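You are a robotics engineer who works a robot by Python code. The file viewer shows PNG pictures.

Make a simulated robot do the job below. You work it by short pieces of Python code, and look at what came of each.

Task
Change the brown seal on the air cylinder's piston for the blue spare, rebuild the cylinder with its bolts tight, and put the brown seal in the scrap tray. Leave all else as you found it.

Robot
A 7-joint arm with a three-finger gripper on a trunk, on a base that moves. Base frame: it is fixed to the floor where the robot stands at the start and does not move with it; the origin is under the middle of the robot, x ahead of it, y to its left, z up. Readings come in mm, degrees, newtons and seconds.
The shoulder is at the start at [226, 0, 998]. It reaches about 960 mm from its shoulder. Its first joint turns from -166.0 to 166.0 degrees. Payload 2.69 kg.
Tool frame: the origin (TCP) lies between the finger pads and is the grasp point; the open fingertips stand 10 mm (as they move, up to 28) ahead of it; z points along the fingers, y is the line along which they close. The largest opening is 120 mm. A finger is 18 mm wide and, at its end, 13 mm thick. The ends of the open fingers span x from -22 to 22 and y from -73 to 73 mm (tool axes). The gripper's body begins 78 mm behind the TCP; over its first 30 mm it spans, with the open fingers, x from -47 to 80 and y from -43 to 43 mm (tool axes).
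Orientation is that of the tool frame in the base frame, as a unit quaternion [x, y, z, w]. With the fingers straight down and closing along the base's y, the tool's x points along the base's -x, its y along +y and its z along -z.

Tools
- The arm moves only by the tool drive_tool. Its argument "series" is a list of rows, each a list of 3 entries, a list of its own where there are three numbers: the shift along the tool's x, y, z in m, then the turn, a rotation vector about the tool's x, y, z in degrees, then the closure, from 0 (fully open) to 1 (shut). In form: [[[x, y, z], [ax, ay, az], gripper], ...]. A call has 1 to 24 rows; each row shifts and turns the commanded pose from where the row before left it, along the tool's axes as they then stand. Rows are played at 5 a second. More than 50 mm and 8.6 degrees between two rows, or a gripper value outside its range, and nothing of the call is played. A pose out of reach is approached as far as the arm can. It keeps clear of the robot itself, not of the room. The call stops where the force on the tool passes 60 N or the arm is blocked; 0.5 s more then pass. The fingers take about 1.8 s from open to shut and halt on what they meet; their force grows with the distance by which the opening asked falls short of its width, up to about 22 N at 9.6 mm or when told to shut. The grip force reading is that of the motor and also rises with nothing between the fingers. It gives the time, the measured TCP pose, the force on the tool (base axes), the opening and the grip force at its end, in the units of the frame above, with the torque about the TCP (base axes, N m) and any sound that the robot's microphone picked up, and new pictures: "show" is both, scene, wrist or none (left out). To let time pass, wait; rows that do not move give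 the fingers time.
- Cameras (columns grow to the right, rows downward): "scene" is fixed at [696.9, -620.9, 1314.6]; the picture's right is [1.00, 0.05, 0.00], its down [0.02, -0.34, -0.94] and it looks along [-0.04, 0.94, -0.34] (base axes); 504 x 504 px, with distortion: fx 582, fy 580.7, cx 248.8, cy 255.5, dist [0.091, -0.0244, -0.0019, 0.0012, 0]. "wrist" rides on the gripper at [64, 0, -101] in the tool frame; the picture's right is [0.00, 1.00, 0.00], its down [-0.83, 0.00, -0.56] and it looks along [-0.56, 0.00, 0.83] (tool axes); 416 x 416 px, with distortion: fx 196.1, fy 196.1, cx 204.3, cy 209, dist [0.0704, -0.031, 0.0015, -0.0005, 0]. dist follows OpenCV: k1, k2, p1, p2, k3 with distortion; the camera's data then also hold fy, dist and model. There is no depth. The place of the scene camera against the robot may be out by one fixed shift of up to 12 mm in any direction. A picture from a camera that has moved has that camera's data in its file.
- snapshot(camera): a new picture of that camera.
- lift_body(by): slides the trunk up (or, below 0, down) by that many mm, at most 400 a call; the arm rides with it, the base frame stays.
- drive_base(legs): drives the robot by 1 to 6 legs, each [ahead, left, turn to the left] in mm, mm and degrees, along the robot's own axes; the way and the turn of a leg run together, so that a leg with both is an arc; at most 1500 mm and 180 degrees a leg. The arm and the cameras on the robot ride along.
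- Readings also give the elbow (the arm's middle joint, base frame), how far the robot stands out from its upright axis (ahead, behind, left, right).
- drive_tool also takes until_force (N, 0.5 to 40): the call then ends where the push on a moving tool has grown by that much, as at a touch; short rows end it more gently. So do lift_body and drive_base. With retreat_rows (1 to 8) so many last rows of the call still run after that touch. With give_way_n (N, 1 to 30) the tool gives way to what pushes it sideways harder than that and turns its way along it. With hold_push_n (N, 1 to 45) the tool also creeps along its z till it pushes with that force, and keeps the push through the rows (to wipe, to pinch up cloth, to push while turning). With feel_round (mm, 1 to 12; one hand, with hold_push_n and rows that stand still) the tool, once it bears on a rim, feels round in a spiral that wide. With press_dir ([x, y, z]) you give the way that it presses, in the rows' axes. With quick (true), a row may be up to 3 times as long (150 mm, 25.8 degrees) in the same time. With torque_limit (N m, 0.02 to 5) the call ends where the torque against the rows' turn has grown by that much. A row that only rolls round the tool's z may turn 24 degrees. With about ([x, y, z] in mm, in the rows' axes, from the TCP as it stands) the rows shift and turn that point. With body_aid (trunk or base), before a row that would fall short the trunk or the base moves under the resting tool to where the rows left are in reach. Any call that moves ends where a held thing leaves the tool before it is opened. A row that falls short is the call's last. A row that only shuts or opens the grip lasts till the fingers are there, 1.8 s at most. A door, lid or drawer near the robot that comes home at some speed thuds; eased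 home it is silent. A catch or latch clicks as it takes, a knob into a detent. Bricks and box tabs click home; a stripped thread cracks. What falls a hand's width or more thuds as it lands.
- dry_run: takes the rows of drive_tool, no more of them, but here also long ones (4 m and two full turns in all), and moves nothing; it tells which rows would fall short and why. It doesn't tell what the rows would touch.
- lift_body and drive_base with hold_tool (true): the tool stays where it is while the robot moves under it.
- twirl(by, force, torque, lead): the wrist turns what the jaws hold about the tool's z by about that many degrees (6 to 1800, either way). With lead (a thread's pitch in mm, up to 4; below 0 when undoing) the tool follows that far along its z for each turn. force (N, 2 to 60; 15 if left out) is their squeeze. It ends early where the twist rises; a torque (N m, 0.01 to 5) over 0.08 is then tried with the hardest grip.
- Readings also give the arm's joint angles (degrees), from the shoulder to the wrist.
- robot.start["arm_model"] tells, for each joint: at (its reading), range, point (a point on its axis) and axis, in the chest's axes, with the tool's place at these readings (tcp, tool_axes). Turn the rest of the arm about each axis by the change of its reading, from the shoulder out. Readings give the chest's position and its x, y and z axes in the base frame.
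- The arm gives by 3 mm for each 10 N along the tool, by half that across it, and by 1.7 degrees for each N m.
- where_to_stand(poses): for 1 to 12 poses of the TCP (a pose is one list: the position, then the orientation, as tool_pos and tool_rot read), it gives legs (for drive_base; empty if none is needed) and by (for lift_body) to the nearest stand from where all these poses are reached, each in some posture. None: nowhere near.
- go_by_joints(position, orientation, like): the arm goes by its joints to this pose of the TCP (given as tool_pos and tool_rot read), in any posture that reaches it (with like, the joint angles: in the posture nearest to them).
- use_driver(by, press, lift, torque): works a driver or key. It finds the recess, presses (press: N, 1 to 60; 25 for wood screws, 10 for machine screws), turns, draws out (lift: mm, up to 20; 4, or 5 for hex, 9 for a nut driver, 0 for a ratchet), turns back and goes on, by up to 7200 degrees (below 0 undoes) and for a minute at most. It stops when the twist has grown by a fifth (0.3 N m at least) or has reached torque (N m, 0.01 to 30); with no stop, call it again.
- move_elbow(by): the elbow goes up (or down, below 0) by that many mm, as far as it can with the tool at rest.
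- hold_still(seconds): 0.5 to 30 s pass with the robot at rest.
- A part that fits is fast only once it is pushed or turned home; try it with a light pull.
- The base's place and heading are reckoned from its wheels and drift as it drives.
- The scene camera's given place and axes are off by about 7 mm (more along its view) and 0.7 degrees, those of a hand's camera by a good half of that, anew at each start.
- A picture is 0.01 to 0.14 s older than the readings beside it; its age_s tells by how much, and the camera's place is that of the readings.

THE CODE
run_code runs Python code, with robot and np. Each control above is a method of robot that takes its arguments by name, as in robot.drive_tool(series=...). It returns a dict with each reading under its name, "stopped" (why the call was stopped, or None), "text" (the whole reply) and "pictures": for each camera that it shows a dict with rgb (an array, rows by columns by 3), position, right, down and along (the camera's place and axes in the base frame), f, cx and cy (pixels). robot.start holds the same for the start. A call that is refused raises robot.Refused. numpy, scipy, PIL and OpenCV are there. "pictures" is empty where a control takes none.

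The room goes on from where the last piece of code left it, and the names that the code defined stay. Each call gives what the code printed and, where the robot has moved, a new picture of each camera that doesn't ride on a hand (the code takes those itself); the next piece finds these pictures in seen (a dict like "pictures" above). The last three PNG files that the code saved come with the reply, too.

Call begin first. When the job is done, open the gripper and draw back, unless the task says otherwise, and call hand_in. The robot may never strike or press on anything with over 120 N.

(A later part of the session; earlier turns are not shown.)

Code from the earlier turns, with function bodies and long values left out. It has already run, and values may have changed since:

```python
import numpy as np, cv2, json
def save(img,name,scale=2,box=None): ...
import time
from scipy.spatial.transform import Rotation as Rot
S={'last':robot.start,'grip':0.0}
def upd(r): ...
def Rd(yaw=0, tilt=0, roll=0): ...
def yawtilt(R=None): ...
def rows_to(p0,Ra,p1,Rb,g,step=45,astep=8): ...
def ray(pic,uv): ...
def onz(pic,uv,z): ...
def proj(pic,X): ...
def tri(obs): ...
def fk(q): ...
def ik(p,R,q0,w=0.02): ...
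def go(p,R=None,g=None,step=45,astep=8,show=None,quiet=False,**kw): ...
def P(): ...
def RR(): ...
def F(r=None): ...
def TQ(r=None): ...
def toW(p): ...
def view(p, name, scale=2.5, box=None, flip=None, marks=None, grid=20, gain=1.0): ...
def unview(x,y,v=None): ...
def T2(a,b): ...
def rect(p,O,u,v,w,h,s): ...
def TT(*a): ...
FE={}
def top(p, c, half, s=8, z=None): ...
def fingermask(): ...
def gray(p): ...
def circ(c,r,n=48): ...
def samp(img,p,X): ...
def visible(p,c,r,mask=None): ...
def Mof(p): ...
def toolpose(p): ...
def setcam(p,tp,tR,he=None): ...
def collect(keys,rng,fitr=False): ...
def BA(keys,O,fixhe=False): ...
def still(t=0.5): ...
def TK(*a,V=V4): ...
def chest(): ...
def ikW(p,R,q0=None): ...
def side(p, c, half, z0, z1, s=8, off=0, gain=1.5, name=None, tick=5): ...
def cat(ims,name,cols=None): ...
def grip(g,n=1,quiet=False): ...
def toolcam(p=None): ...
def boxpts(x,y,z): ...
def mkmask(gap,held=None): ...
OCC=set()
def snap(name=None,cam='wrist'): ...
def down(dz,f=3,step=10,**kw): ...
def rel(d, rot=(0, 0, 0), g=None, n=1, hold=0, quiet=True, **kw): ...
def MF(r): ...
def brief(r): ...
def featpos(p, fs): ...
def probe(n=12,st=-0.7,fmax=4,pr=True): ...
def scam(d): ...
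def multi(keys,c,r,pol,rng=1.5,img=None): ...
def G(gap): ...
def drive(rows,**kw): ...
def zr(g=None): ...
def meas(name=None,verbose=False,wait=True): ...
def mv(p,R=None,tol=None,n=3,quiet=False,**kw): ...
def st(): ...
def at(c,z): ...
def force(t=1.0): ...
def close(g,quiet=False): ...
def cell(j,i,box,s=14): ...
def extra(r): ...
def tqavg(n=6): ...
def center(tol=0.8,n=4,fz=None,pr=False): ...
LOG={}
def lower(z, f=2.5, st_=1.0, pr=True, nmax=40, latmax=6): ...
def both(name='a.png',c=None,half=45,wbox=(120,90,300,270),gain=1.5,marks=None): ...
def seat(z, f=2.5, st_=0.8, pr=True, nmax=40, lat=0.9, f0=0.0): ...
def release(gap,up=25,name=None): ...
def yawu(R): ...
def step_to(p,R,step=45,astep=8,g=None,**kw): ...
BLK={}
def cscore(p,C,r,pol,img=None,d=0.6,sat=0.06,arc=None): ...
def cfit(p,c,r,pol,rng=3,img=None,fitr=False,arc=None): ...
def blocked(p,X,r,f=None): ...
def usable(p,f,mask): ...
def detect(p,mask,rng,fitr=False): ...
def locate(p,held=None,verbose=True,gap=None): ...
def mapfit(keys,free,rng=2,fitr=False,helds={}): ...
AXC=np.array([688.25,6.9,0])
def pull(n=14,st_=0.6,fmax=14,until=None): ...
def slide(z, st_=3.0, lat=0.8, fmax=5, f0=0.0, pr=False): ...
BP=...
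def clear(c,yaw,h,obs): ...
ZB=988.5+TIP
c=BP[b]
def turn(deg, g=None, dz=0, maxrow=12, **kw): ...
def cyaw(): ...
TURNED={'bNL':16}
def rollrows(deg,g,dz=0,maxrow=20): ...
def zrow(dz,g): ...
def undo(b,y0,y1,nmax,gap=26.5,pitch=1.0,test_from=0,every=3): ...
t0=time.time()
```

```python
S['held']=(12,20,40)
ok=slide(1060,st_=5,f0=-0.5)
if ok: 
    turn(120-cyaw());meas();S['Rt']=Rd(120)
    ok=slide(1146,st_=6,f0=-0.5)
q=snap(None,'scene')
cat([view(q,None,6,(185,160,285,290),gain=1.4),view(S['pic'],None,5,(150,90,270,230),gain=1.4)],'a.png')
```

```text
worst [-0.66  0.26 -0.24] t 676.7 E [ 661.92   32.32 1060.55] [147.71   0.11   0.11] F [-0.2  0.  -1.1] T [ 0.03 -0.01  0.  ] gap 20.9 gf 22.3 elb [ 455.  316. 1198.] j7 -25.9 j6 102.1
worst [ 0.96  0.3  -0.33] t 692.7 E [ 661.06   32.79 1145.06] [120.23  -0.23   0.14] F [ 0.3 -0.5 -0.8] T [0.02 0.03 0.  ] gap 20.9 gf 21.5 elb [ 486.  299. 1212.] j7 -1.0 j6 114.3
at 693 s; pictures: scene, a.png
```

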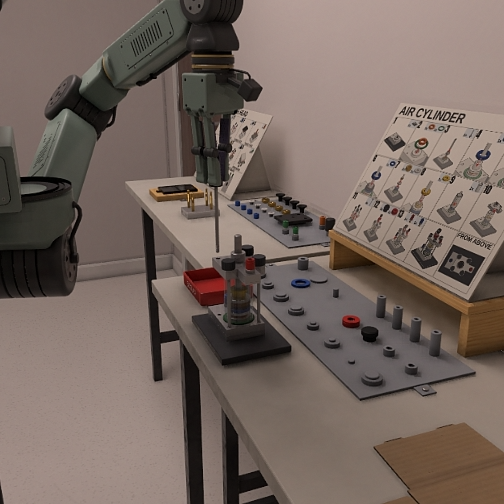

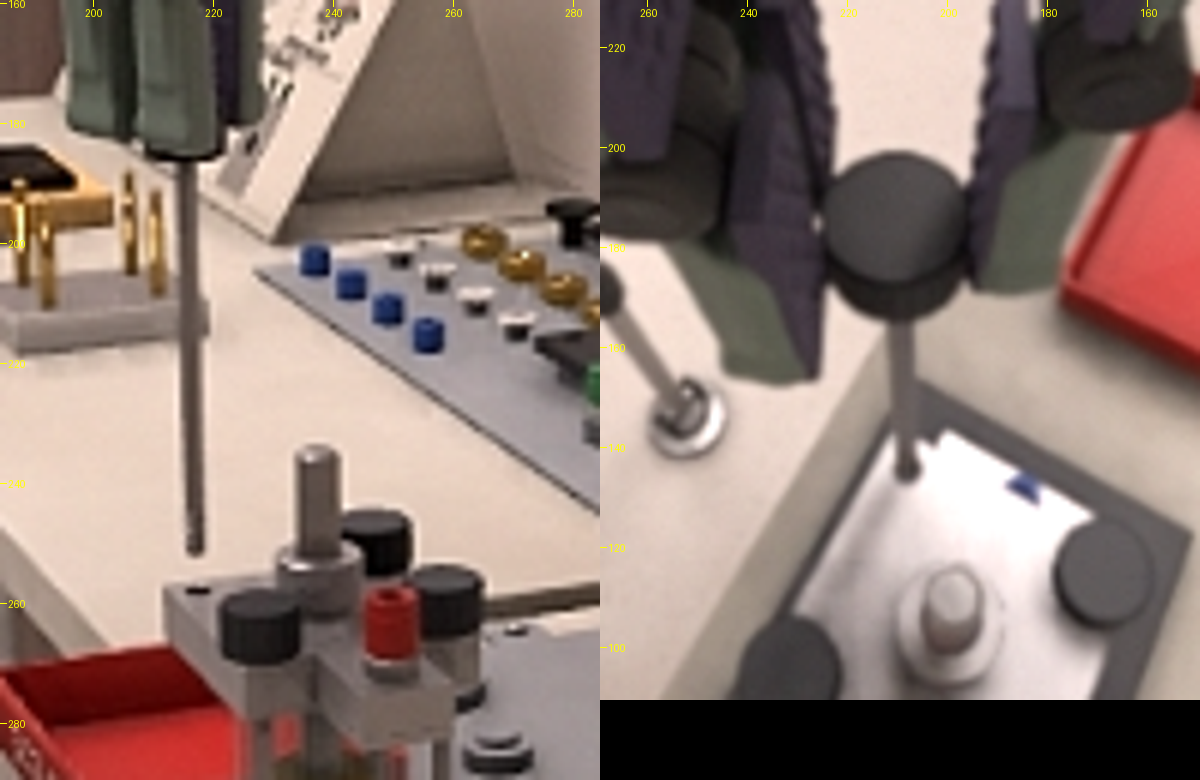

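```python
BL_=149.0
def tool_pts(X,p=None):
    p=p or S['pic'];return p['ep']+p['eR'].apply(X)
mv([665,90,1146],Rd(120),quiet=True)
mv([790,90,1120],Rd(90),quiet=True)
mv(at(FE['P1'],1075),Rd(90),tol=0.6)
OCC.add('P1')
mv(at(FE['P1'],1046),Rd(90),tol=0.35)
def tipview(c,name='a.png'):
    p=S['pic'];q=snap(None,'scene');tp=tool_pts([0,0,BL_]);u,v=proj(q,tp);a,b=proj(p,tp)
    m=[circ(c,3,16),tp]
    cat([view(q,None,16,(u-20,v-25,u+20,v+15),gain=1.5,marks=m,grid=5),view(p,None,16,(a-20,b-15,a+20,b+25),gain=1.8,marks=m,grid=5)],name)
tipview(FE['P1'])
```

```text
["out of reach, approached as far as the arm can: row 2 (row 2: the arm would meet the robot's body; short by 20.0 mm and 0.0 degrees)"]
t 701.0 E [ 952.69  -14.36 1075.66] [90.34  0.12 -0.22] F [-0.3  0.1 -0.4] T [ 0.04 -0.02 -0.02] gap 20.9 gf 22.4 elb [ 666.  166. 1177.] j7 52.2 j6 110.0
t 705.3 E [ 953.04  -14.72 1045.85] [89.94  0.02 -0.07] F [ 0.1  0.3 -0.7] T [-0.01  0.03  0.01] gap 20.9 gf 22.3 elb [ 667.  172. 1163.] j7 51.1 j6 107.6
at 705 s; pictures: scene, a.png
```

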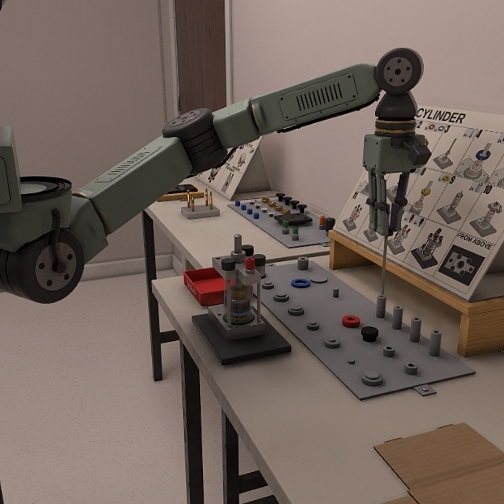

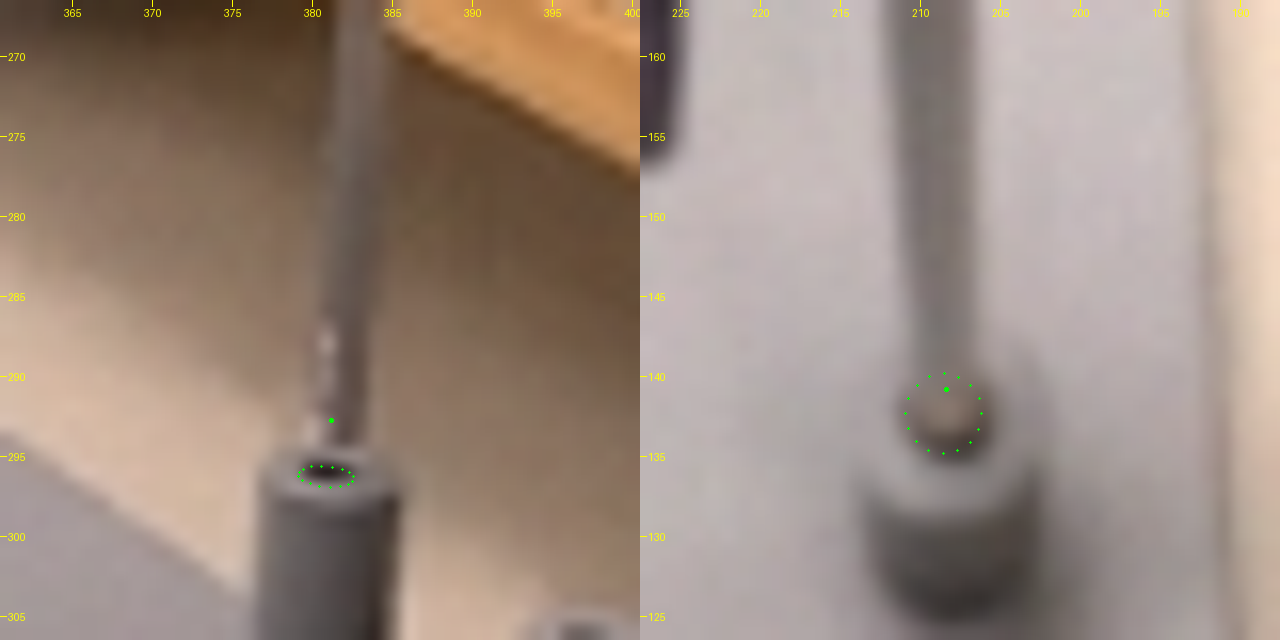

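```python
def step_to(p,R,step=45,astep=8,g=None,**kw):
    g=S['grip'] if g is None else g;S['grip']=g
    p0,Ra=S['E'];p=np.array(p,float)
    ya,yb=yawu(Ra),yawu(R);Za=Rot.from_euler('z',ya,degrees=True);Zb=Rot.from_euler('z',yb,degrees=True)
    Ta,Tb=Za.inv()*Ra,Zb.inv()*R;tv=(Ta.inv()*Tb).as_rotvec()
    n=max(1,int(np.ceil(np.linalg.norm(p-p0)/step)),int(np.ceil(np.hypot(yb-ya,np.degrees(np.linalg.norm(tv)))/astep)))
    rows=[];Rc=Ra
    for i in range(1,n+1):
        Rn=Rot.from_euler('z',ya+(yb-ya)*i/n,degrees=True)*Ta*Rot.from_rotvec(tv*i/n)
        rows.append([(Rc.inv().apply((p-p0)/n)/1000).tolist(),np.degrees((Rc.inv()*Rn).as_rotvec()).tolist(),float(g)]);Rc=Rn
    while rows:
        r=drive(rows[:24],**kw);rows=rows[24:]
        if extra(r): print(extra(r))
        if r['stopped'] or 'out of reach' in r['text']:
            brief(r);meas()
            raise RuntimeError('move ended early')
    S['E']=(p,R);return r
f=seat(1034,f=1.5,st_=1.0,f0=-0.5)
tipview(FE['P1'])
```

```text
cmd [ 953.04  -14.72 1044.85] z 1045.0 F [ 0.31  0.14 -0.52] 
   cmd [ 953.04  -14.72 1043.85] z 1043.6 F [ 0.32 -0.37 -0.88] 
   cmd [ 953.04  -14.72 1042.85] z 1041.9 F [ 0.37  0.3  -0.57] 
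   cmd [ 953.04  -14.72 1041.85] z 1041.7 F [-0.   -0.26 -0.62] 
   cmd [ 953.04  -14.72 1040.85] z 1039.6 F [ 0.04 -0.08 -0.61] 
   cmd [ 953.04  -14.72 1039.85] z 1039.3 F [-0.33 -0.26 -1.12] 
   cmd [ 953.04  -14.72 1038.85] z 1038.7 F [ 0.17  0.2  -0.81] 
   cmd [ 953.04  -14.72 1037.85] z 1037.3 F [-0.27 -0.12 -0.53] 
   cmd [ 953.04  -14.72 1036.85] z 1037.1 F [-0.04 -0.   -0.5 ] 
   cmd [ 953.04  -14.72 1035.85] z 1036.0 F [-0.37 -0.13 -0.28] 
   cmd [ 953.04  -14.72 1034.85] z 1034.9 F [-0.14  0.55 -0.52] 
   cmd [ 953.04  -14.72 1034.  ] z 1034.1 F [-0.02 -0.17 -0.59] 
t 717.9 E [ 953.01  -14.19 1034.29] [89.94 -0.04 -0.09] F [ 0.3  0.  -0.4] T [ 0.    0.01 -0.02] gap 20.9 gf 22.3 elb [ 667.  175. 1157.] j7 50.6 j6 106.6
at 718 s; pictures: scene, a.png
```

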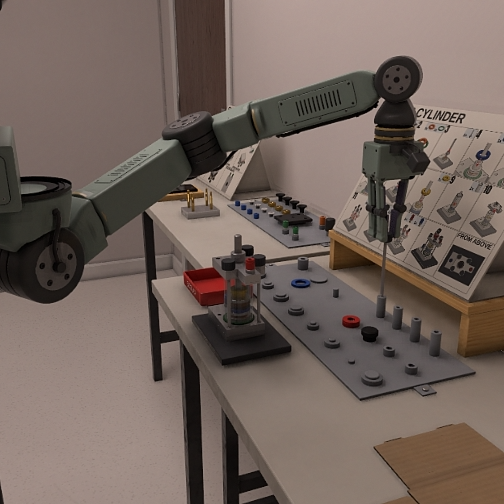

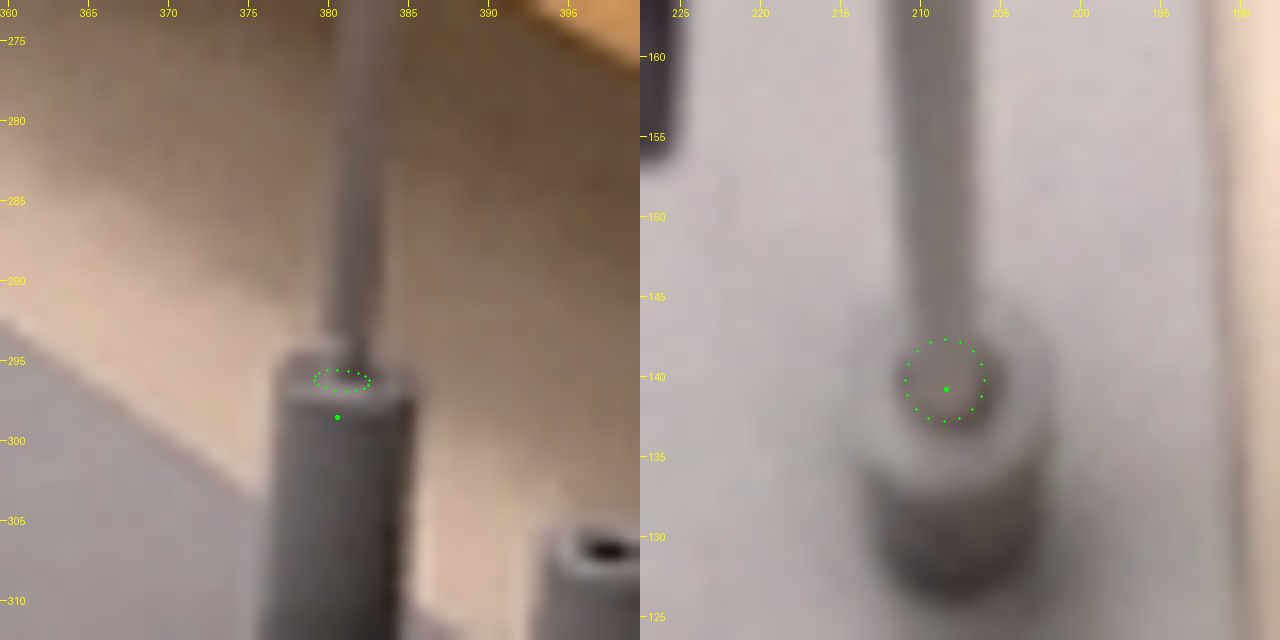

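```python
ok=slide(1010,st_=4,f0=-0.5,fmax=2.5)
f=seat(992,f=2,st_=1.2,f0=-0.5)
```

```text
worst [-0.41 -0.37 -0.4 ] t 724.7 E [ 953.24  -14.72 1009.11] [89.93 -0.01 -0.14] F [ 0.3 -0.  -0.8] T [ 0.03 -0.03 -0.03] gap 20.9 gf 21.4 elb [ 671.  185. 1143.] j7 49.6 j6 104.6
   cmd [ 953.24  -14.72 1007.91] z 1009.2 F [ 0.09 -0.08 -0.44] 
   cmd [ 953.24  -14.72 1006.71] z 1005.9 F [-0.01 -0.22 -0.72] 
   cmd [ 953.24  -14.72 1005.51] z 1004.3 F [ 0.01 -0.02 -0.67] 
   cmd [ 953.24  -14.72 1004.31] z 1004.8 F [ 0.11  0.24 -0.72] 
   cmd [ 953.24  -14.72 1003.11] z 1002.9 F [ 0.09 -0.07 -0.72] 
   cmd [ 953.24  -14.72 1001.91] z 1001.4 F [ 0.06  0.34 -0.77] 
   cmd [ 953.24  -14.72 1000.71] z 1001.3 F [-0.3  -0.12  2.19] 
   cmd [ 953.24  -14.72 1000.71] z 1001.3 F [ 0.04 -0.3   2.09] 
t 733.3 E [ 953.38  -15.15 1001.63] [89.92  0.04 -0.  ] F [ 0.1 -0.1  2.6] T [-0.02 -0.02  0.03] gap 20.9 gf 22.3 elb [ 666.  187. 1142.] j7 49.4 j6 103.9
at 733 s; pictures: scene
```

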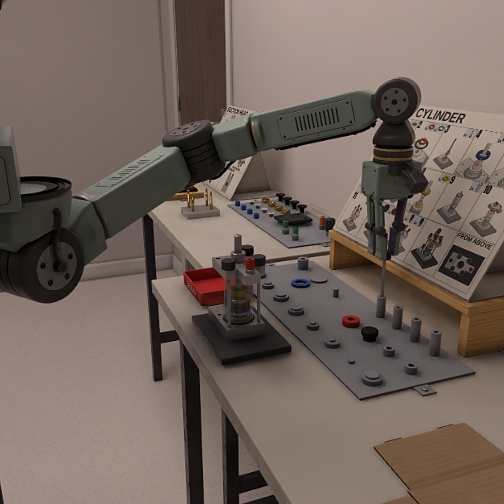

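```python
LOG['bNL']=dict(post='P1');print(release(32,30,'bNL')[0]);BLK['P1b']=(FE['P1'],11,960,978)
def tobolt(b,y0,gap=27):
    c=BP[b]
    mv(at(c,1085),Rd(y0),g=G(gap),tol=0.6,quiet=True);OCC.add(b)
    mv(at(c,1050),Rd(y0),step=10,until_force=3,tol=0.5,quiet=True)
    mv(at(c,1038),Rd(y0),step=5,until_force=3,tol=0.4,quiet=True)
    mv(at(c,ZB),Rd(y0),step=4,until_force=3,tol=0.5)
mv([900,0,1090],Rd(60),quiet=True)
tobolt('bFL',1)
both('a.png',c=at(BP['bFL'],1000),half=35)
close(1.0);print(center(pr=True,fz=0))
for i in range(5):
    r=turn(1.0);a,t=tqavg(3);print(np.round(yawtilt(),1),a,np.round(t*1000),r['finger_gap'],extra(r))
S['grip']=G(26.5);drive([zr()]);turn(-5);meas();st();TURNED['bFL']=5
```

```text
[ 953.37  -15.12 1001.68]
t 756.6 E [ 713.17   33.45 1022.24] [ 0.87 -0.01 -0.06] F [-0.1 -0.3  0.2] T [0.01 0.01 0.  ] gap 26.6 gf 0.0 elb [ 511.  316. 1154.] j7 119.7 j6 104.3
t 758.3 P [ 713.1   33.8 1022.4] ypr [ 0.9 -0.  -0.1] F [-0.1 -3.1 -0.3] T [-0.04  0.02  0.02] gap 21.0 gf 22.3 elb [ 511.  316. 1154.] j [-71, 106, 60, 123, 60, 104, 120]  
  c [-0.31 -3.31  0.21] [-0.02  0.02  0.02]
  c [-1.12 -2.66  0.23] [-0.07 -0.    0.04]
  c [-0.62  0.34 -3.  ] [-0.05  0.   -0.01]
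  c [-0.94  0.04 -0.17] [-0.02  0.01 -0.01]
[-0.94  0.04 -0.17]
[ 1.8 -0.  -0.2] [-0.4  -0.04  0.07] [ -1.  -3. -23.] 21.0 []
[ 2.8 -0.1 -0.1] [-0.75 -0.04 -0.04] [ -6.   3. -20.] 21.0 []
[ 3.7 -0.  -0.1] [-0.63 -0.2   0.27] [ -6.   3. -30.] 21.0 []
[ 4.8 -0.1 -0.1] [-0.53 -0.19 -0.03] [-19.  15. -27.] 21.0 []
[ 5.7 -0.  -0.2] [-0.57 -0.19 -0.16] [-23.   6. -20.] 21.0 []
t 775.4 E [ 713.4    32.29 1021.96] [ 0.75 -0.14 -0.1 ] F [ 0.   0.3 -0.1] T [-0.    0.04  0.  ] gap 26.1 gf 0.0 elb [ 513.  317. 1153.] j7 119.5 j6 104.5
at 775 s; pictures: scene, a.png
```

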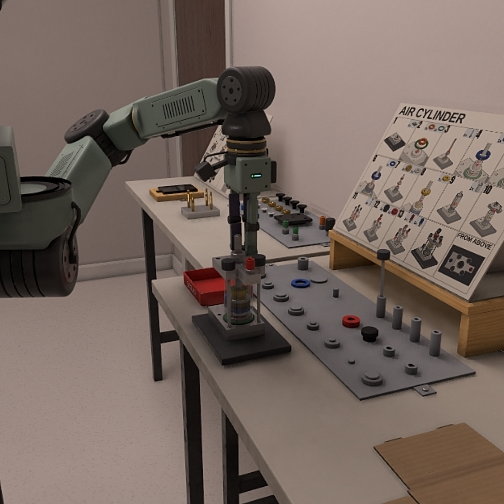

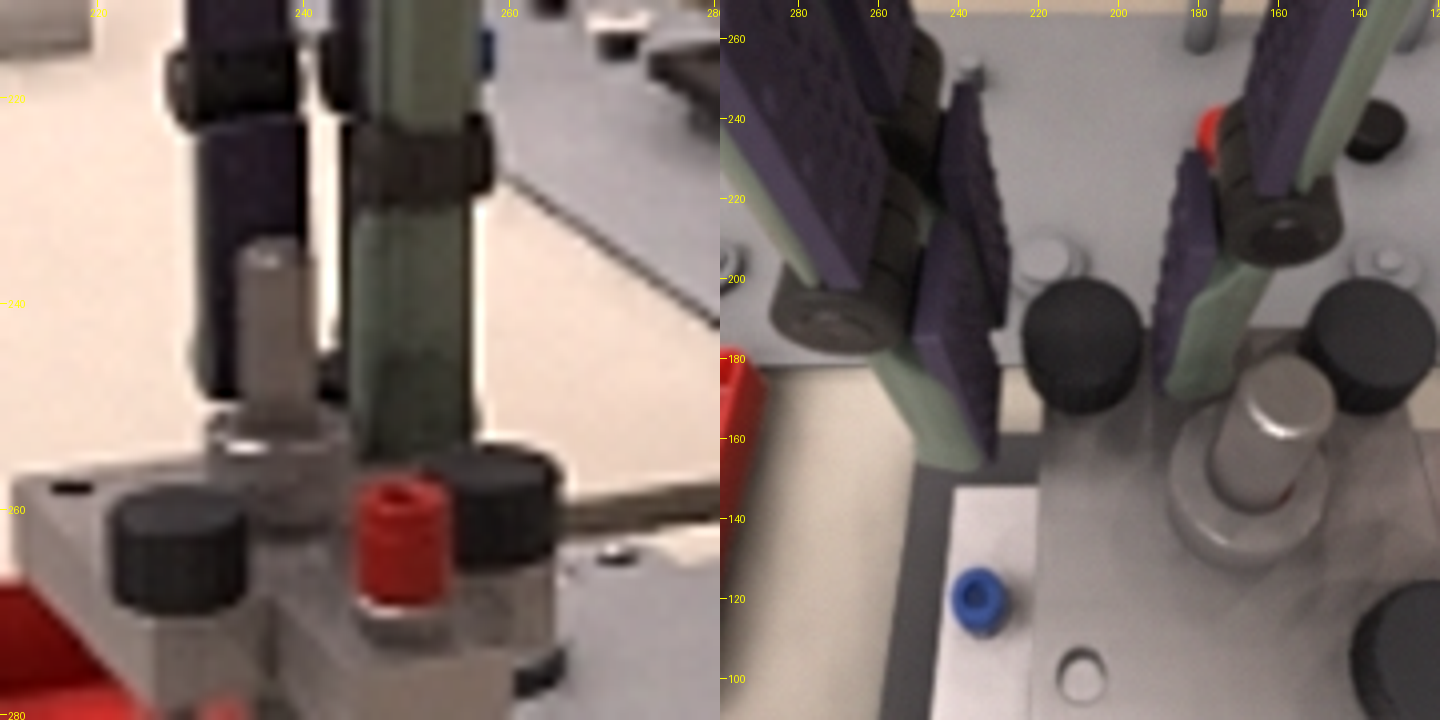

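```python
t0=time.time();mv(at(BP['bFL'],ZB),Rd(1),quiet=True);print(undo('bFL',1,58,30,test_from=1300));print(time.time()-t0)
both('a.png',c=at(BP['bFL'],1000),half=35)
```

```text
further (1487, [0.3, -0.1, -0.6], 21.4) [-0.76 -0.07 -0.66] []
[(62, [-0.3, -2.9, 0.1], 21.3), (119, [2.1, -4.0, 0.1], 20.9), (176, [2.1, -3.8, 0.1], 20.9), (233, [-0.6, -2.3, 0.2], 21.2), (290, [-0.5, -2.4, 0.2], 21.3), (347, [-0.8, -2.2, -0.2], 20.8), (404, [-1.1, -2.4, 0.4], 20.8), (461, [1.8, -4.0, 0.3], 21.0), (518, [2.9, -2.1, 0.1], 20.8), (575, [0.6, 0.5, 0.1], 20.8), (632, [-1.1, -2.5, -0.1], 21.3), (689, [-0.3, 0.3, -0.7], 20.9), (746, [3.0, -2.3, 0.5], 20.6), (803, [0.1, -2.7, 0.6], 21.3), (860, [3.2, -2.4, 0.8], 21.2), (917, [3.6, -0.8, 0.6], 20.8), (974, [0.1, -1.4, 0.9], 20.9), (1031, [0.8, -0.9, 3.4], 21.1), (1088, [3.0, -1.0, 0.1], 20.7), (1145, [3.6, -1.5, 0.2], 21.0), (1202, [0.1, -2.9, 0.3], 21.3), (1259, [0.6, -0.4, 0.4], 21.4), (1316, [1.5, -4.6, -4.5], 21.3), (1373, [1.0, -4.3, -7.5], 21.1), (1430, [2.0, -4.4, -4.8], 21.4), (1487, [0.3, -0.1, -0.6], 21.4)]
t 873.5 E [ 713.54   33.49 1031.52] [58.13  0.02  0.32] F [-0.  -0.1 -0.5] T [0.04 0.02 0.01] gap 21.4 gf 21.5 elb [ 490.  308. 1194.] j7 66.6 j6 99.0
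True
200.8545801639557
at 874 s; pictures: scene, a.png
```

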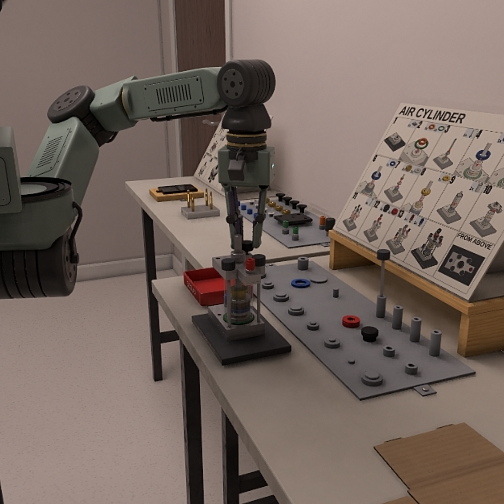

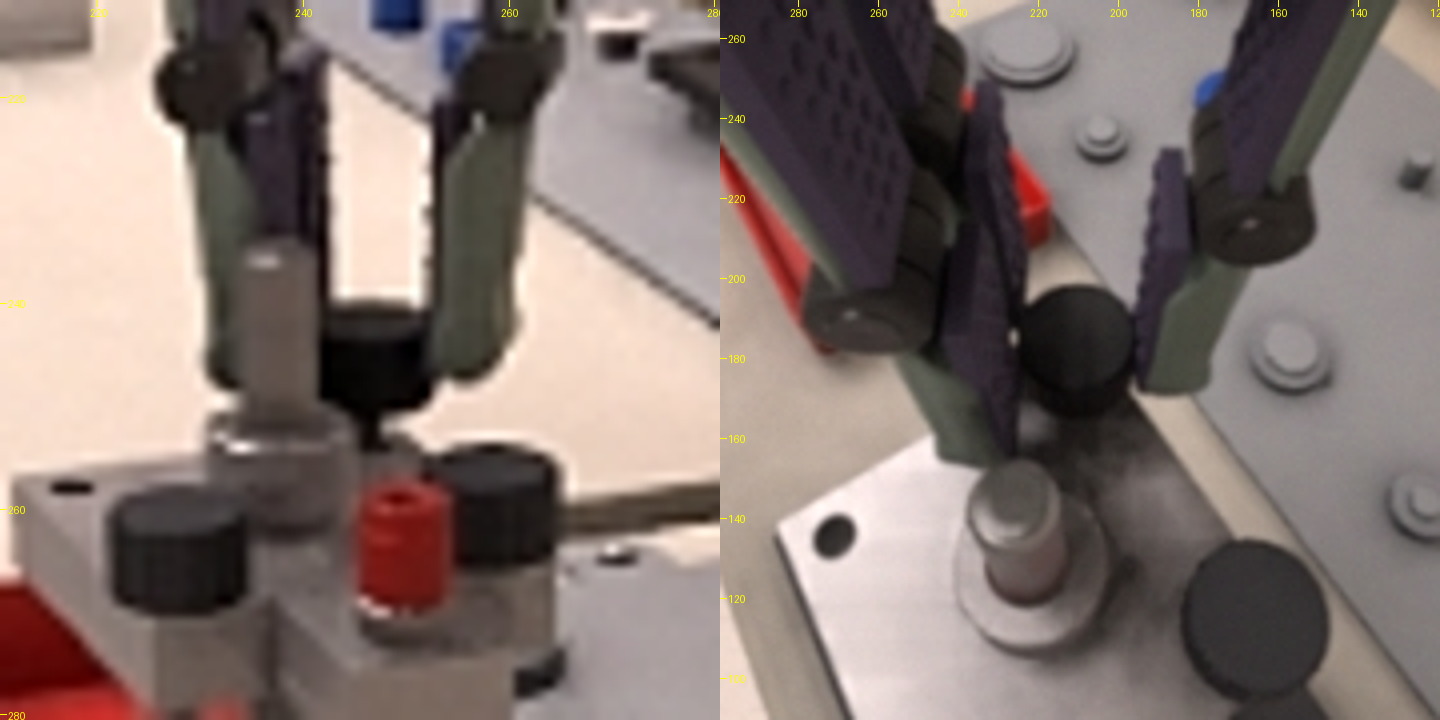

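```python
BL_=151.0
def bolt_out(b,post,via,ymid):
    S['held']=(12,20,40)
    if not slide(1060,st_=5,f0=-0.5): return False
    turn(ymid-cyaw());meas();S['Rt']=Rd(ymid)
    if not slide(1146,st_=6,f0=-0.5): return False
    for v in via: mv(v,Rd(ymid),quiet=True)
    c=FE[post]
    mv([880,c[1],1085],Rd(90),quiet=True)
    mv(at(c,1075),Rd(90),tol=0.6,quiet=True);OCC.add(post)
    mv(at(c,1048),Rd(90),tol=0.35)
    tipview(c);return True
def bolt_down(b,post):
    f=seat(1034,f=1.5,st_=1.5,f0=-0.5,pr=False)
    if S['E'][0][2]>1036: print('not in',f);return False
    if not slide(1007,st_=4.5,f0=-0.5,fmax=2.5): return False
    f=seat(992,f=2,st_=1.2,f0=-0.5,pr=False)
    LOG[b]=dict(post=post);print(release(32,30,b)[0]);BLK[post+'b']=(FE[post],11,960,978);return True
bolt_out('bFL','P2',[[780,40,1135]],60)
```

```text
worst [-0.38 -1.45 -0.39] t 879.4 E [ 713.37   33.64 1060.6 ] [58.2  -0.04  0.33] F [-0.1  0.1 -0.7] T [-0.02 -0.    0.  ] gap 21.4 gf 21.5 elb [ 487.  302. 1202.] j7 67.3 j6 101.8
worst [ 0.41 -0.48 -0.35] t 894.8 E [ 713.45   33.25 1145.83] [59.79 -0.08  0.25] F [-0.3 -0.2 -0.8] T [ 0.02 -0.04  0.  ] gap 21.4 gf 21.9 elb [ 504.  281. 1228.] j7 66.0 j6 112.1
t 906.1 E [ 954.1   -64.2  1048.22] [90.15 -0.02 -0.14] F [-0.3 -0.  -0.9] T [-0.02 -0.01 -0.03] gap 21.4 gf 22.1 elb [ 669.  138. 1191.] j7 48.9 j6 102.7
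at 906 s; pictures: scene, a.png
```

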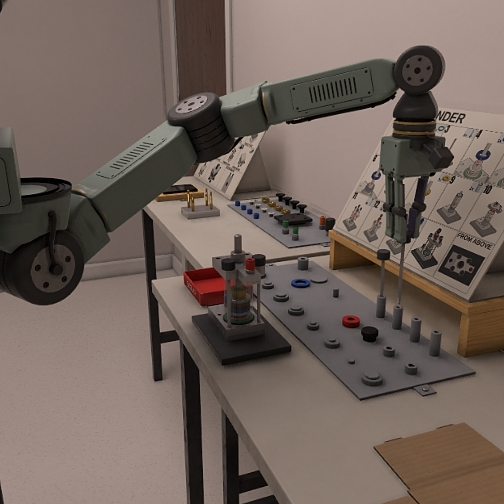

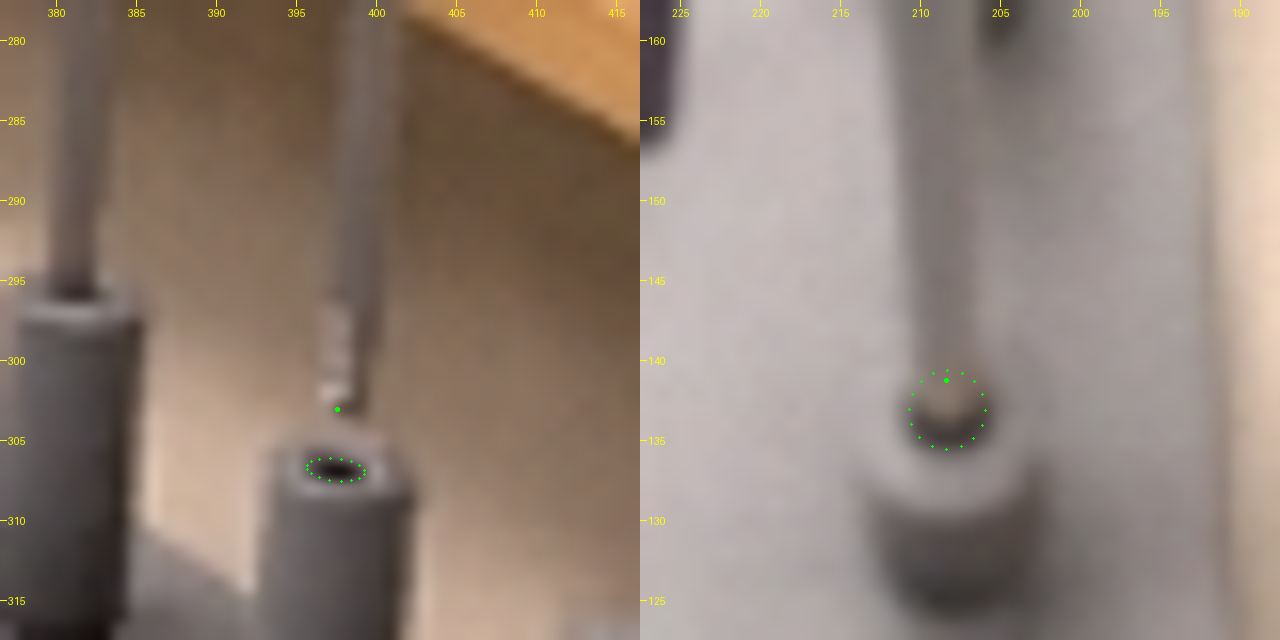

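```python
print(bolt_down('bFL','P2'))
for k in('bNR','bFR'):
    c=BP[k];obs=[(AXC,11.5,13.5),(AXC,6,22),(FE['fit'],7.5,14.5)]+[(BP[j],11,13.5) for j in BP if j!=k]
    print(k,[(y,float(round(clear(c,y,13,obs),1))) for y in range(-45,295,3) if clear(c,y,13,obs)>1.5])
mv([900,-50,1090],Rd(80),quiet=True)
tobolt('bNR',74,26)
both('a.png',c=at(BP['bNR'],1000),half=35)
```

```text
t 916.5 E [ 954.23  -65.51 1034.21] [90.09 -0.01 -0.14] F [-0.2  0.2 -0.5] T [ 0.01 -0.01 -0.01] gap 21.4 gf 21.8 elb [ 671.  144. 1183.] j7 48.2 j6 101.4
worst [ 0.32  0.26 -0.4 ] t 923.3 E [ 953.9   -65.27 1008.67] [90.12  0.06 -0.13] F [ 0.2  0.2 -0.9] T [-0.01 -0.04  0.02] gap 21.4 gf 21.7 elb [ 670.  156. 1172.] j7 47.0 j6 99.0
t 930.1 E [ 954.26  -65.44 1002.89] [90.09  0.02 -0.15] F [ 0.5 -0.   2.2] T [-0.01  0.    0.02] gap 21.4 gf 22.0 elb [ 673.  154. 1174.] j7 46.8 j6 98.5
[ 954.25  -65.38 1002.86]
True
bNR [(33, 1.6), (36, 1.9), (39, 2.2), (42, 2.3), (45, 2.3), (48, 2.3), (51, 2.1), (54, 1.8), (72, 2.1), (75, 3.1), (78, 4.2), (81, 5.5), (84, 6.9), (87, 6.9), (90, 5.6), (93, 4.3), (96, 2.9), (99, 1.6), (213, 1.6), (216, 1.9), (219, 2.2), (222, 2.3), (225, 2.3), (228, 2.3), (231, 2.1), (234, 1.8)]
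bFR [(-45, 3.0), (-42, 3.1), (-39, 3.0), (-36, 2.8), (-33, 2.6), (-30, 2.2), (123, 1.8), (126, 2.3), (129, 2.7), (132, 2.9), (135, 3.0), (138, 3.1), (141, 3.0), (144, 2.8), (147, 2.6), (150, 2.2), (153, 1.7), (264, 1.5), (267, 2.8), (270, 4.2), (273, 5.5), (276, 6.8), (279, 7.0), (282, 5.7), (285, 4.4), (288, 3.4), (291, 2.5), (294, 1.9)]
t 957.7 E [ 663.05  -19.63 1023.06] [73.78  0.49  0.23] F [0.1 0.  0.1] T [ 0.02 -0.02  0.01] gap 25.8 gf 0.1 elb [ 508.  300. 1189.] j7 36.8 j6 97.8
at 958 s; pictures: scene, a.png
```

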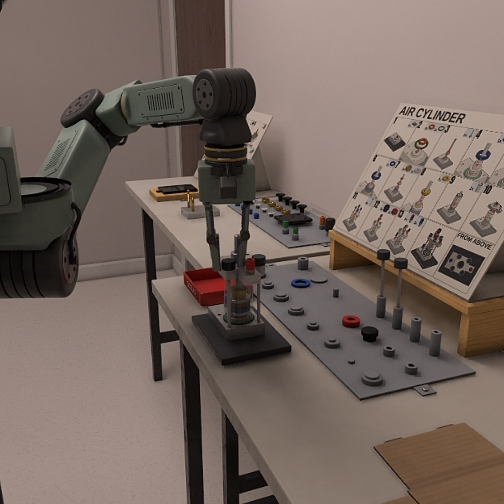

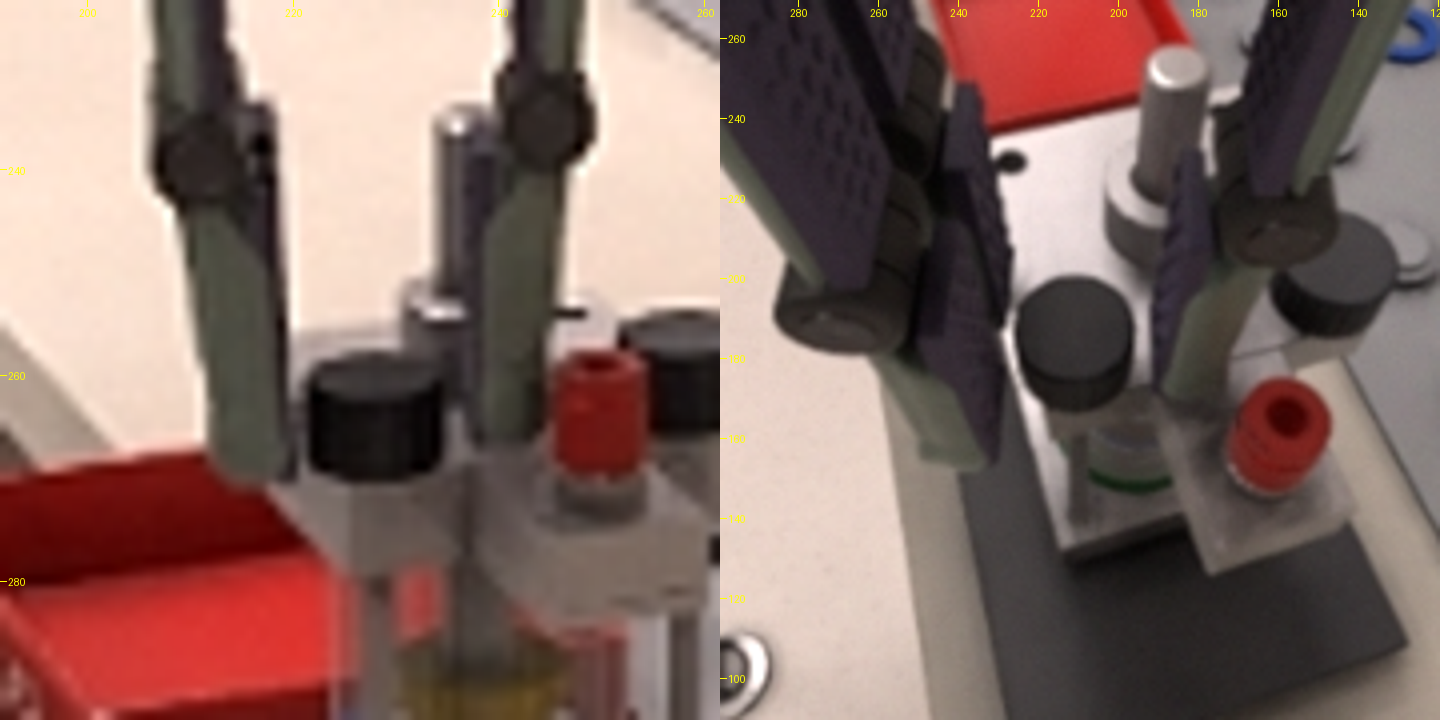

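```python
t0=time.time();TURNED['bNR']=0;print(undo('bNR',74,97,33,gap=25.8,test_from=1350));print(time.time()-t0)
both('a.png',c=at(BP['bNR'],1000),half=35)
```

```text
[(23, [-2.5, 1.5, -0.0], 20.9), (46, [-0.3, 0.4, 0.1], 21.3), (69, [0.1, 0.2, 0.3], 21.2), (92, [0.3, 0.1, 0.6], 21.3), (115, [0.1, 0.1, 0.4], 21.0), (138, [0.9, 1.4, 0.4], 21.3), (161, [-0.1, -0.3, 2.3], 21.5), (184, [1.6, -0.5, 0.2], 21.1), (207, [0.4, 0.1, 0.3], 20.9), (230, [-1.0, -2.4, 0.1], 21.5), (253, [0.5, -0.3, 0.5], 21.2), (276, [1.1, 0.3, 0.4], 21.4), (299, [-2.8, 1.5, 0.1], 20.9), (322, [-4.7, 3.9, 0.3], 20.7), (345, [-2.8, 1.2, 0.2], 21.0), (368, [-3.1, 1.1, 0.2], 21.4), (391, [-3.3, 1.0, 0.1], 21.7), (414, [-1.7, 1.1, 2.6], 21.4), (437, [-3.5, 0.7, 0.1], 21.1), (460, [-2.7, 0.9, -0.2], 21.4), (483, [-4.1, 1.5, -0.6], 21.2), (506, [0.1, 0.3, 0.2], 20.9), (529, [0.1, 0.5, 0.2], 21.0), (552, [0.5, 0.4, 0.2], 21.3), (575, [-3.4, -0.8, -0.7], 21.2), (598, [-2.9, 1.1, -0.0], 20.9), (621, [-3.1, 1.2, -0.0], 21.2), (644, [-0.3, 3.3, 0.4], 21.3), (667, [0.5, 0.3, -0.2], 21.3), (690, [0.4, 0.4, 0.4], 20.7), (713, [0.2, 0.1, 0.3], 20.6), (736, [0.7, 0.0, 0.7], 21.4), (759, [0.8, 0.5, 0.6], 21.3)]
t 1072.9 E [ 664.21  -21.6  1024.12] [74.08 -0.27  0.26] F [ 0.1  0.1 -0.2] T [0. 0. 0.] gap 26.1 gf 0.1 elb [ 542.  302. 1156.] j7 32.0 j6 104.0
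False
229.67434859275818
at 1073 s; pictures: scene, a.png
```

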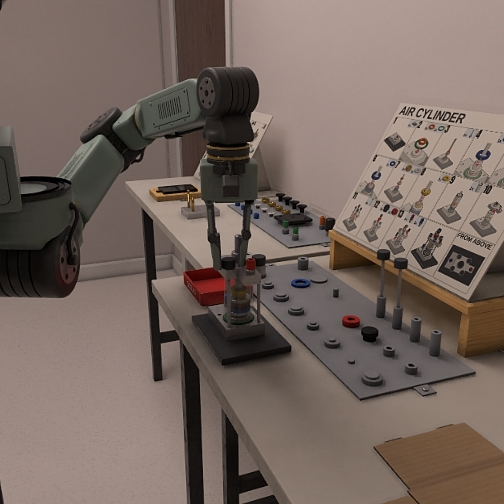

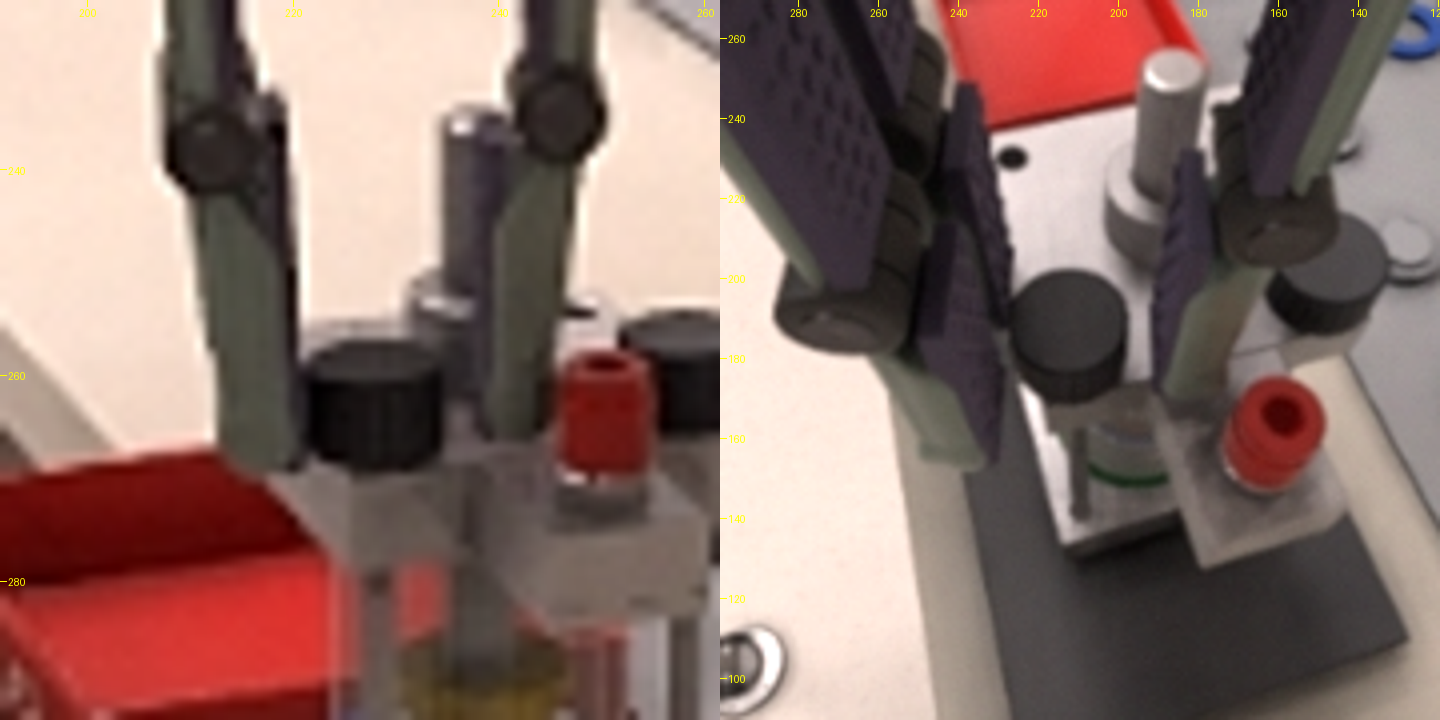

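```python
OCC.update(['fit','bFR']);meas();mv(at(BP['bNR'],ZB+2),Rd(74),tol=0.5)
t0=time.time();ok=undo('bNR',74,97,38,gap=25.8,test_from=1380);print(ok,time.time()-t0)
both('a.png',c=at(BP['bNR'],1000),half=35)
```

```text
t 1077.4 E [ 662.74  -19.27 1026.17] [73.99  0.08  0.31] F [-0.1  0.1 -0.1] T [ 0.03 -0.01  0.01] gap 26.1 gf 0.0 elb [ 536.  303. 1153.] j7 32.2 j6 104.2
   further (1449, [0.1, 0.0, 0.0], 20.7) [ 0.26 -0.06 -0.34] []
[(782, [0.9, -0.4, 2.8], 20.6), (805, [-0.0, 0.2, -0.1], 20.8), (828, [-2.5, 0.5, 0.3], 21.3), (851, [0.8, 0.2, 0.1], 20.9), (874, [0.7, 0.0, 0.4], 20.7), (897, [1.0, 2.0, 0.2], 20.9), (920, [0.7, 0.2, 0.1], 21.3), (943, [0.0, 1.3, 0.3], 21.2), (966, [0.2, -0.1, 0.3], 21.1), (989, [0.7, 0.9, 0.8], 20.9), (1012, [1.7, 2.8, 0.7], 20.9), (1035, [1.0, 0.2, 0.4], 21.1), (1058, [0.9, -0.8, 0.1], 21.1), (1081, [0.6, 0.1, -0.0], 20.9), (1104, [0.2, 0.4, -0.2], 20.8), (1127, [0.6, -0.3, 0.4], 21.0), (1150, [1.1, 2.5, 0.2], 21.1), (1173, [-0.0, -0.1, 0.4], 20.6), (1196, [0.4, 1.1, 0.2], 20.9), (1219, [0.5, -0.4, 0.1], 21.3), (1242, [0.2, 0.1, 0.1], 20.7), (1265, [-0.0, -0.1, -0.1], 21.3), (1288, [0.3, 0.3, -0.3], 21.1), (1311, [1.1, 2.8, 3.2], 20.8), (1334, [-2.9, 1.4, 0.1], 21.1), (1357, [-0.7, 0.8, 2.6], 21.3), (1380, [-0.7, 0.9, -5.9], 20.8), (1403, [-0.7, -0.2, -8.6], 20.7), (1426, [-0.6, 0.0, -2.3], 21.0), (1449, [0.1, 0.0, 0.0], 20.7)]
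t 1174.5 E [ 663.25  -19.16 1030.86] [97.1  -0.15  0.13] F [ 0.2 -0.4 -0.4] T [-0.01 -0.01 -0.02] gap 20.7 gf 21.8 elb [ 512.  302. 1189.] j7 14.1 j6 99.0
True 174.99491047859192
at 1175 s; pictures: scene, a.png
```

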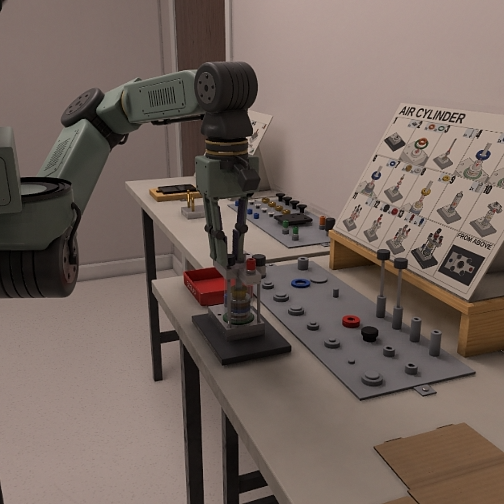

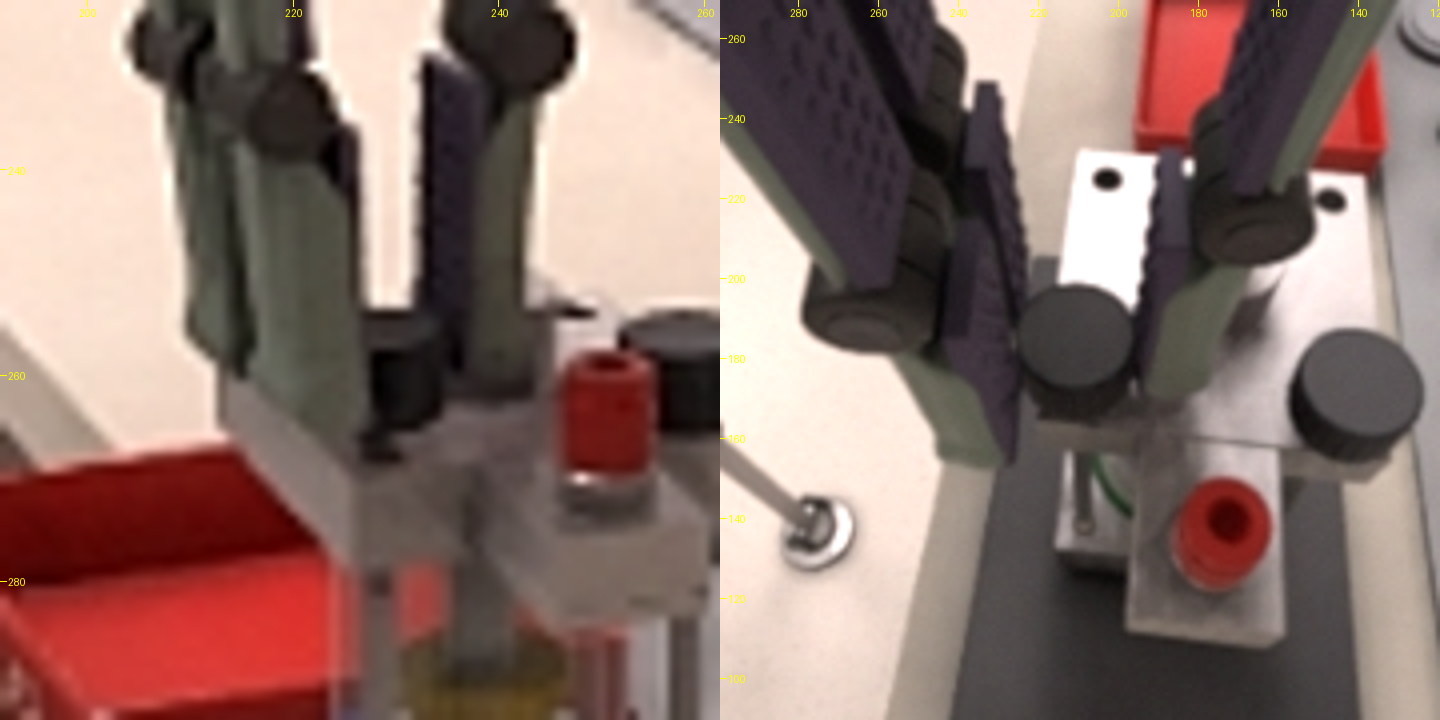

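```python
bolt_out('bNR','P3',[[663,-90,1146],[780,-105,1130]],88)
```

```text
worst [ 1.45 -0.19 -0.47] t 1180.4 E [ 664.21  -18.94 1060.42] [97.03 -0.25  0.14] F [-0.   0.1 -0.6] T [ 0.01 -0.01 -0.01] gap 20.7 gf 21.4 elb [ 512.  293. 1199.] j7 14.8 j6 101.9
worst [-0.51 -0.56 -0.38] t 1195.8 E [ 664.46  -19.98 1147.31] [88.08 -0.1   0.04] F [-0.4 -0.2 -0.8] T [-0.01 -0.01 -0.01] gap 20.7 gf 22.1 elb [ 521.  275. 1223.] j7 23.7 j6 112.0
t 1209.0 E [ 955.44 -115.33 1048.33] [89.84  0.35  0.09] F [ 0.1  0.2 -0.8] T [-0.    0.04 -0.01] gap 20.7 gf 21.7 elb [ 687.  107. 1178.] j7 44.6 j6 104.7
at 1209 s; pictures: scene, a.png
```

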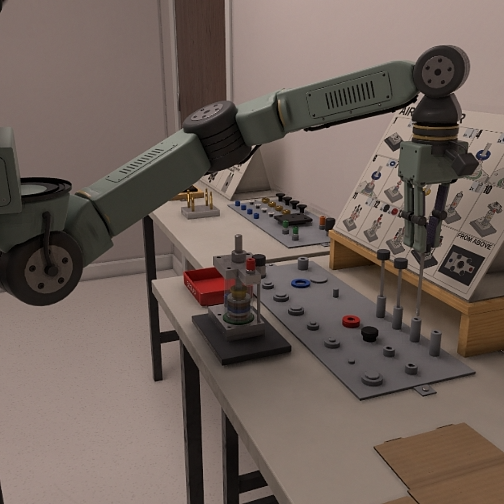

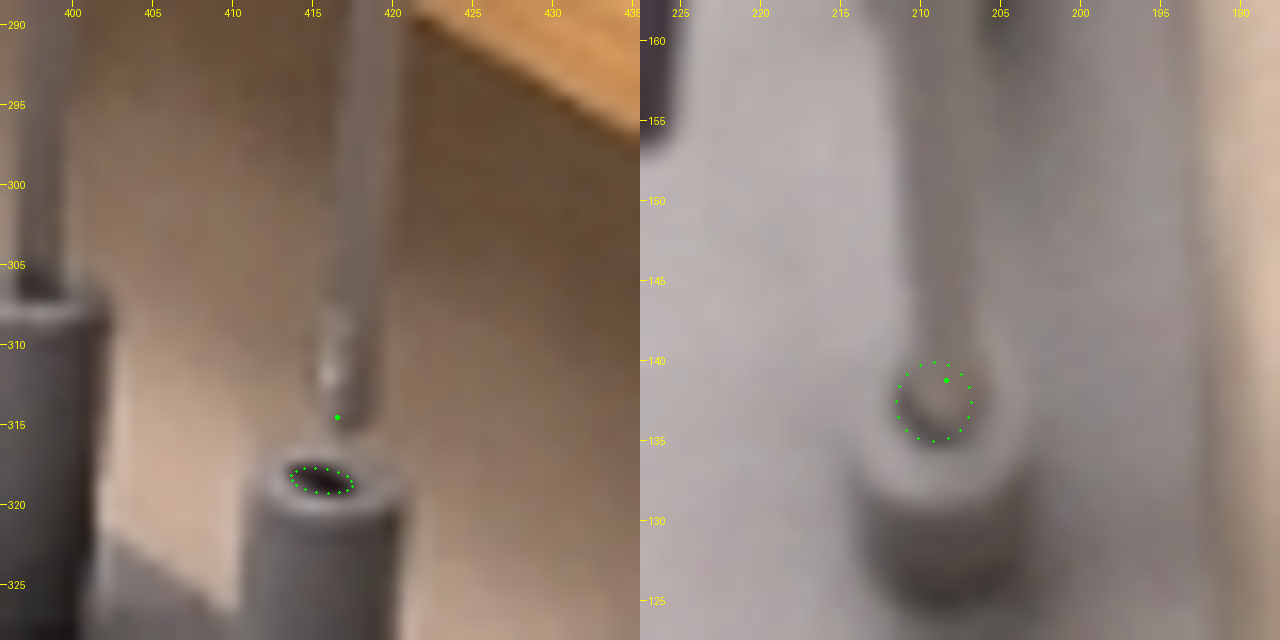

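```python
def aim(tp,c,tol=0.3,n=5,z=None):
    for i in range(n):
        X=tool_pts(tp);e=at(c,0)-at(X,0)
        if z is not None: e[2]=z-S['E'][0][2]
        if np.hypot(*e[:2])<tol and abs(e[2])<0.6: break
        rel(e*(1 if np.linalg.norm(e)>0.8 else 0.9));meas()
    X=tool_pts(tp);print('aim err',(X-at(c,X[2]))[:2],'z',round(X[2],1),'nf',S['pic']['nf'],np.round(yawtilt(S['E'][1]),2))
aim([0,0,BL_],FE['P3']);tipview(FE['P3'])
print(bolt_down('bNR','P3'))
```

```text
aim err [0.01 0.09] z 897.1 nf 5 [89.83  0.38  0.13]
t 1220.4 E [ 954.69 -115.39 1033.55] [90.34  0.39  0.09] F [ 0.1 -0.2 -0.5] T [ 0.02  0.02 -0.01] gap 20.7 gf 21.8 elb [ 690.  115. 1173.] j7 43.3 j6 103.4
worst [ 0.28  0.43 -0.61] t 1226.3 E [ 954.52 -115.13 1008.36] [90.29  0.36  0.11] F [ 0.1  0.2 -0.6] T [-0.   -0.03 -0.02] gap 20.7 gf 22.1 elb [ 690.  123. 1162.] j7 42.1 j6 101.1
t 1234.0 E [ 954.53 -115.14 1002.17] [90.29  0.44  0.11] F [-0.3  0.2  2.5] T [-0.02 -0.    0.03] gap 20.7 gf 21.6 elb [ 689.  125. 1161.] j7 41.9 j6 100.5
[ 954.53 -115.05 1002.03]
True
at 1241 s; pictures: scene, a.png
```

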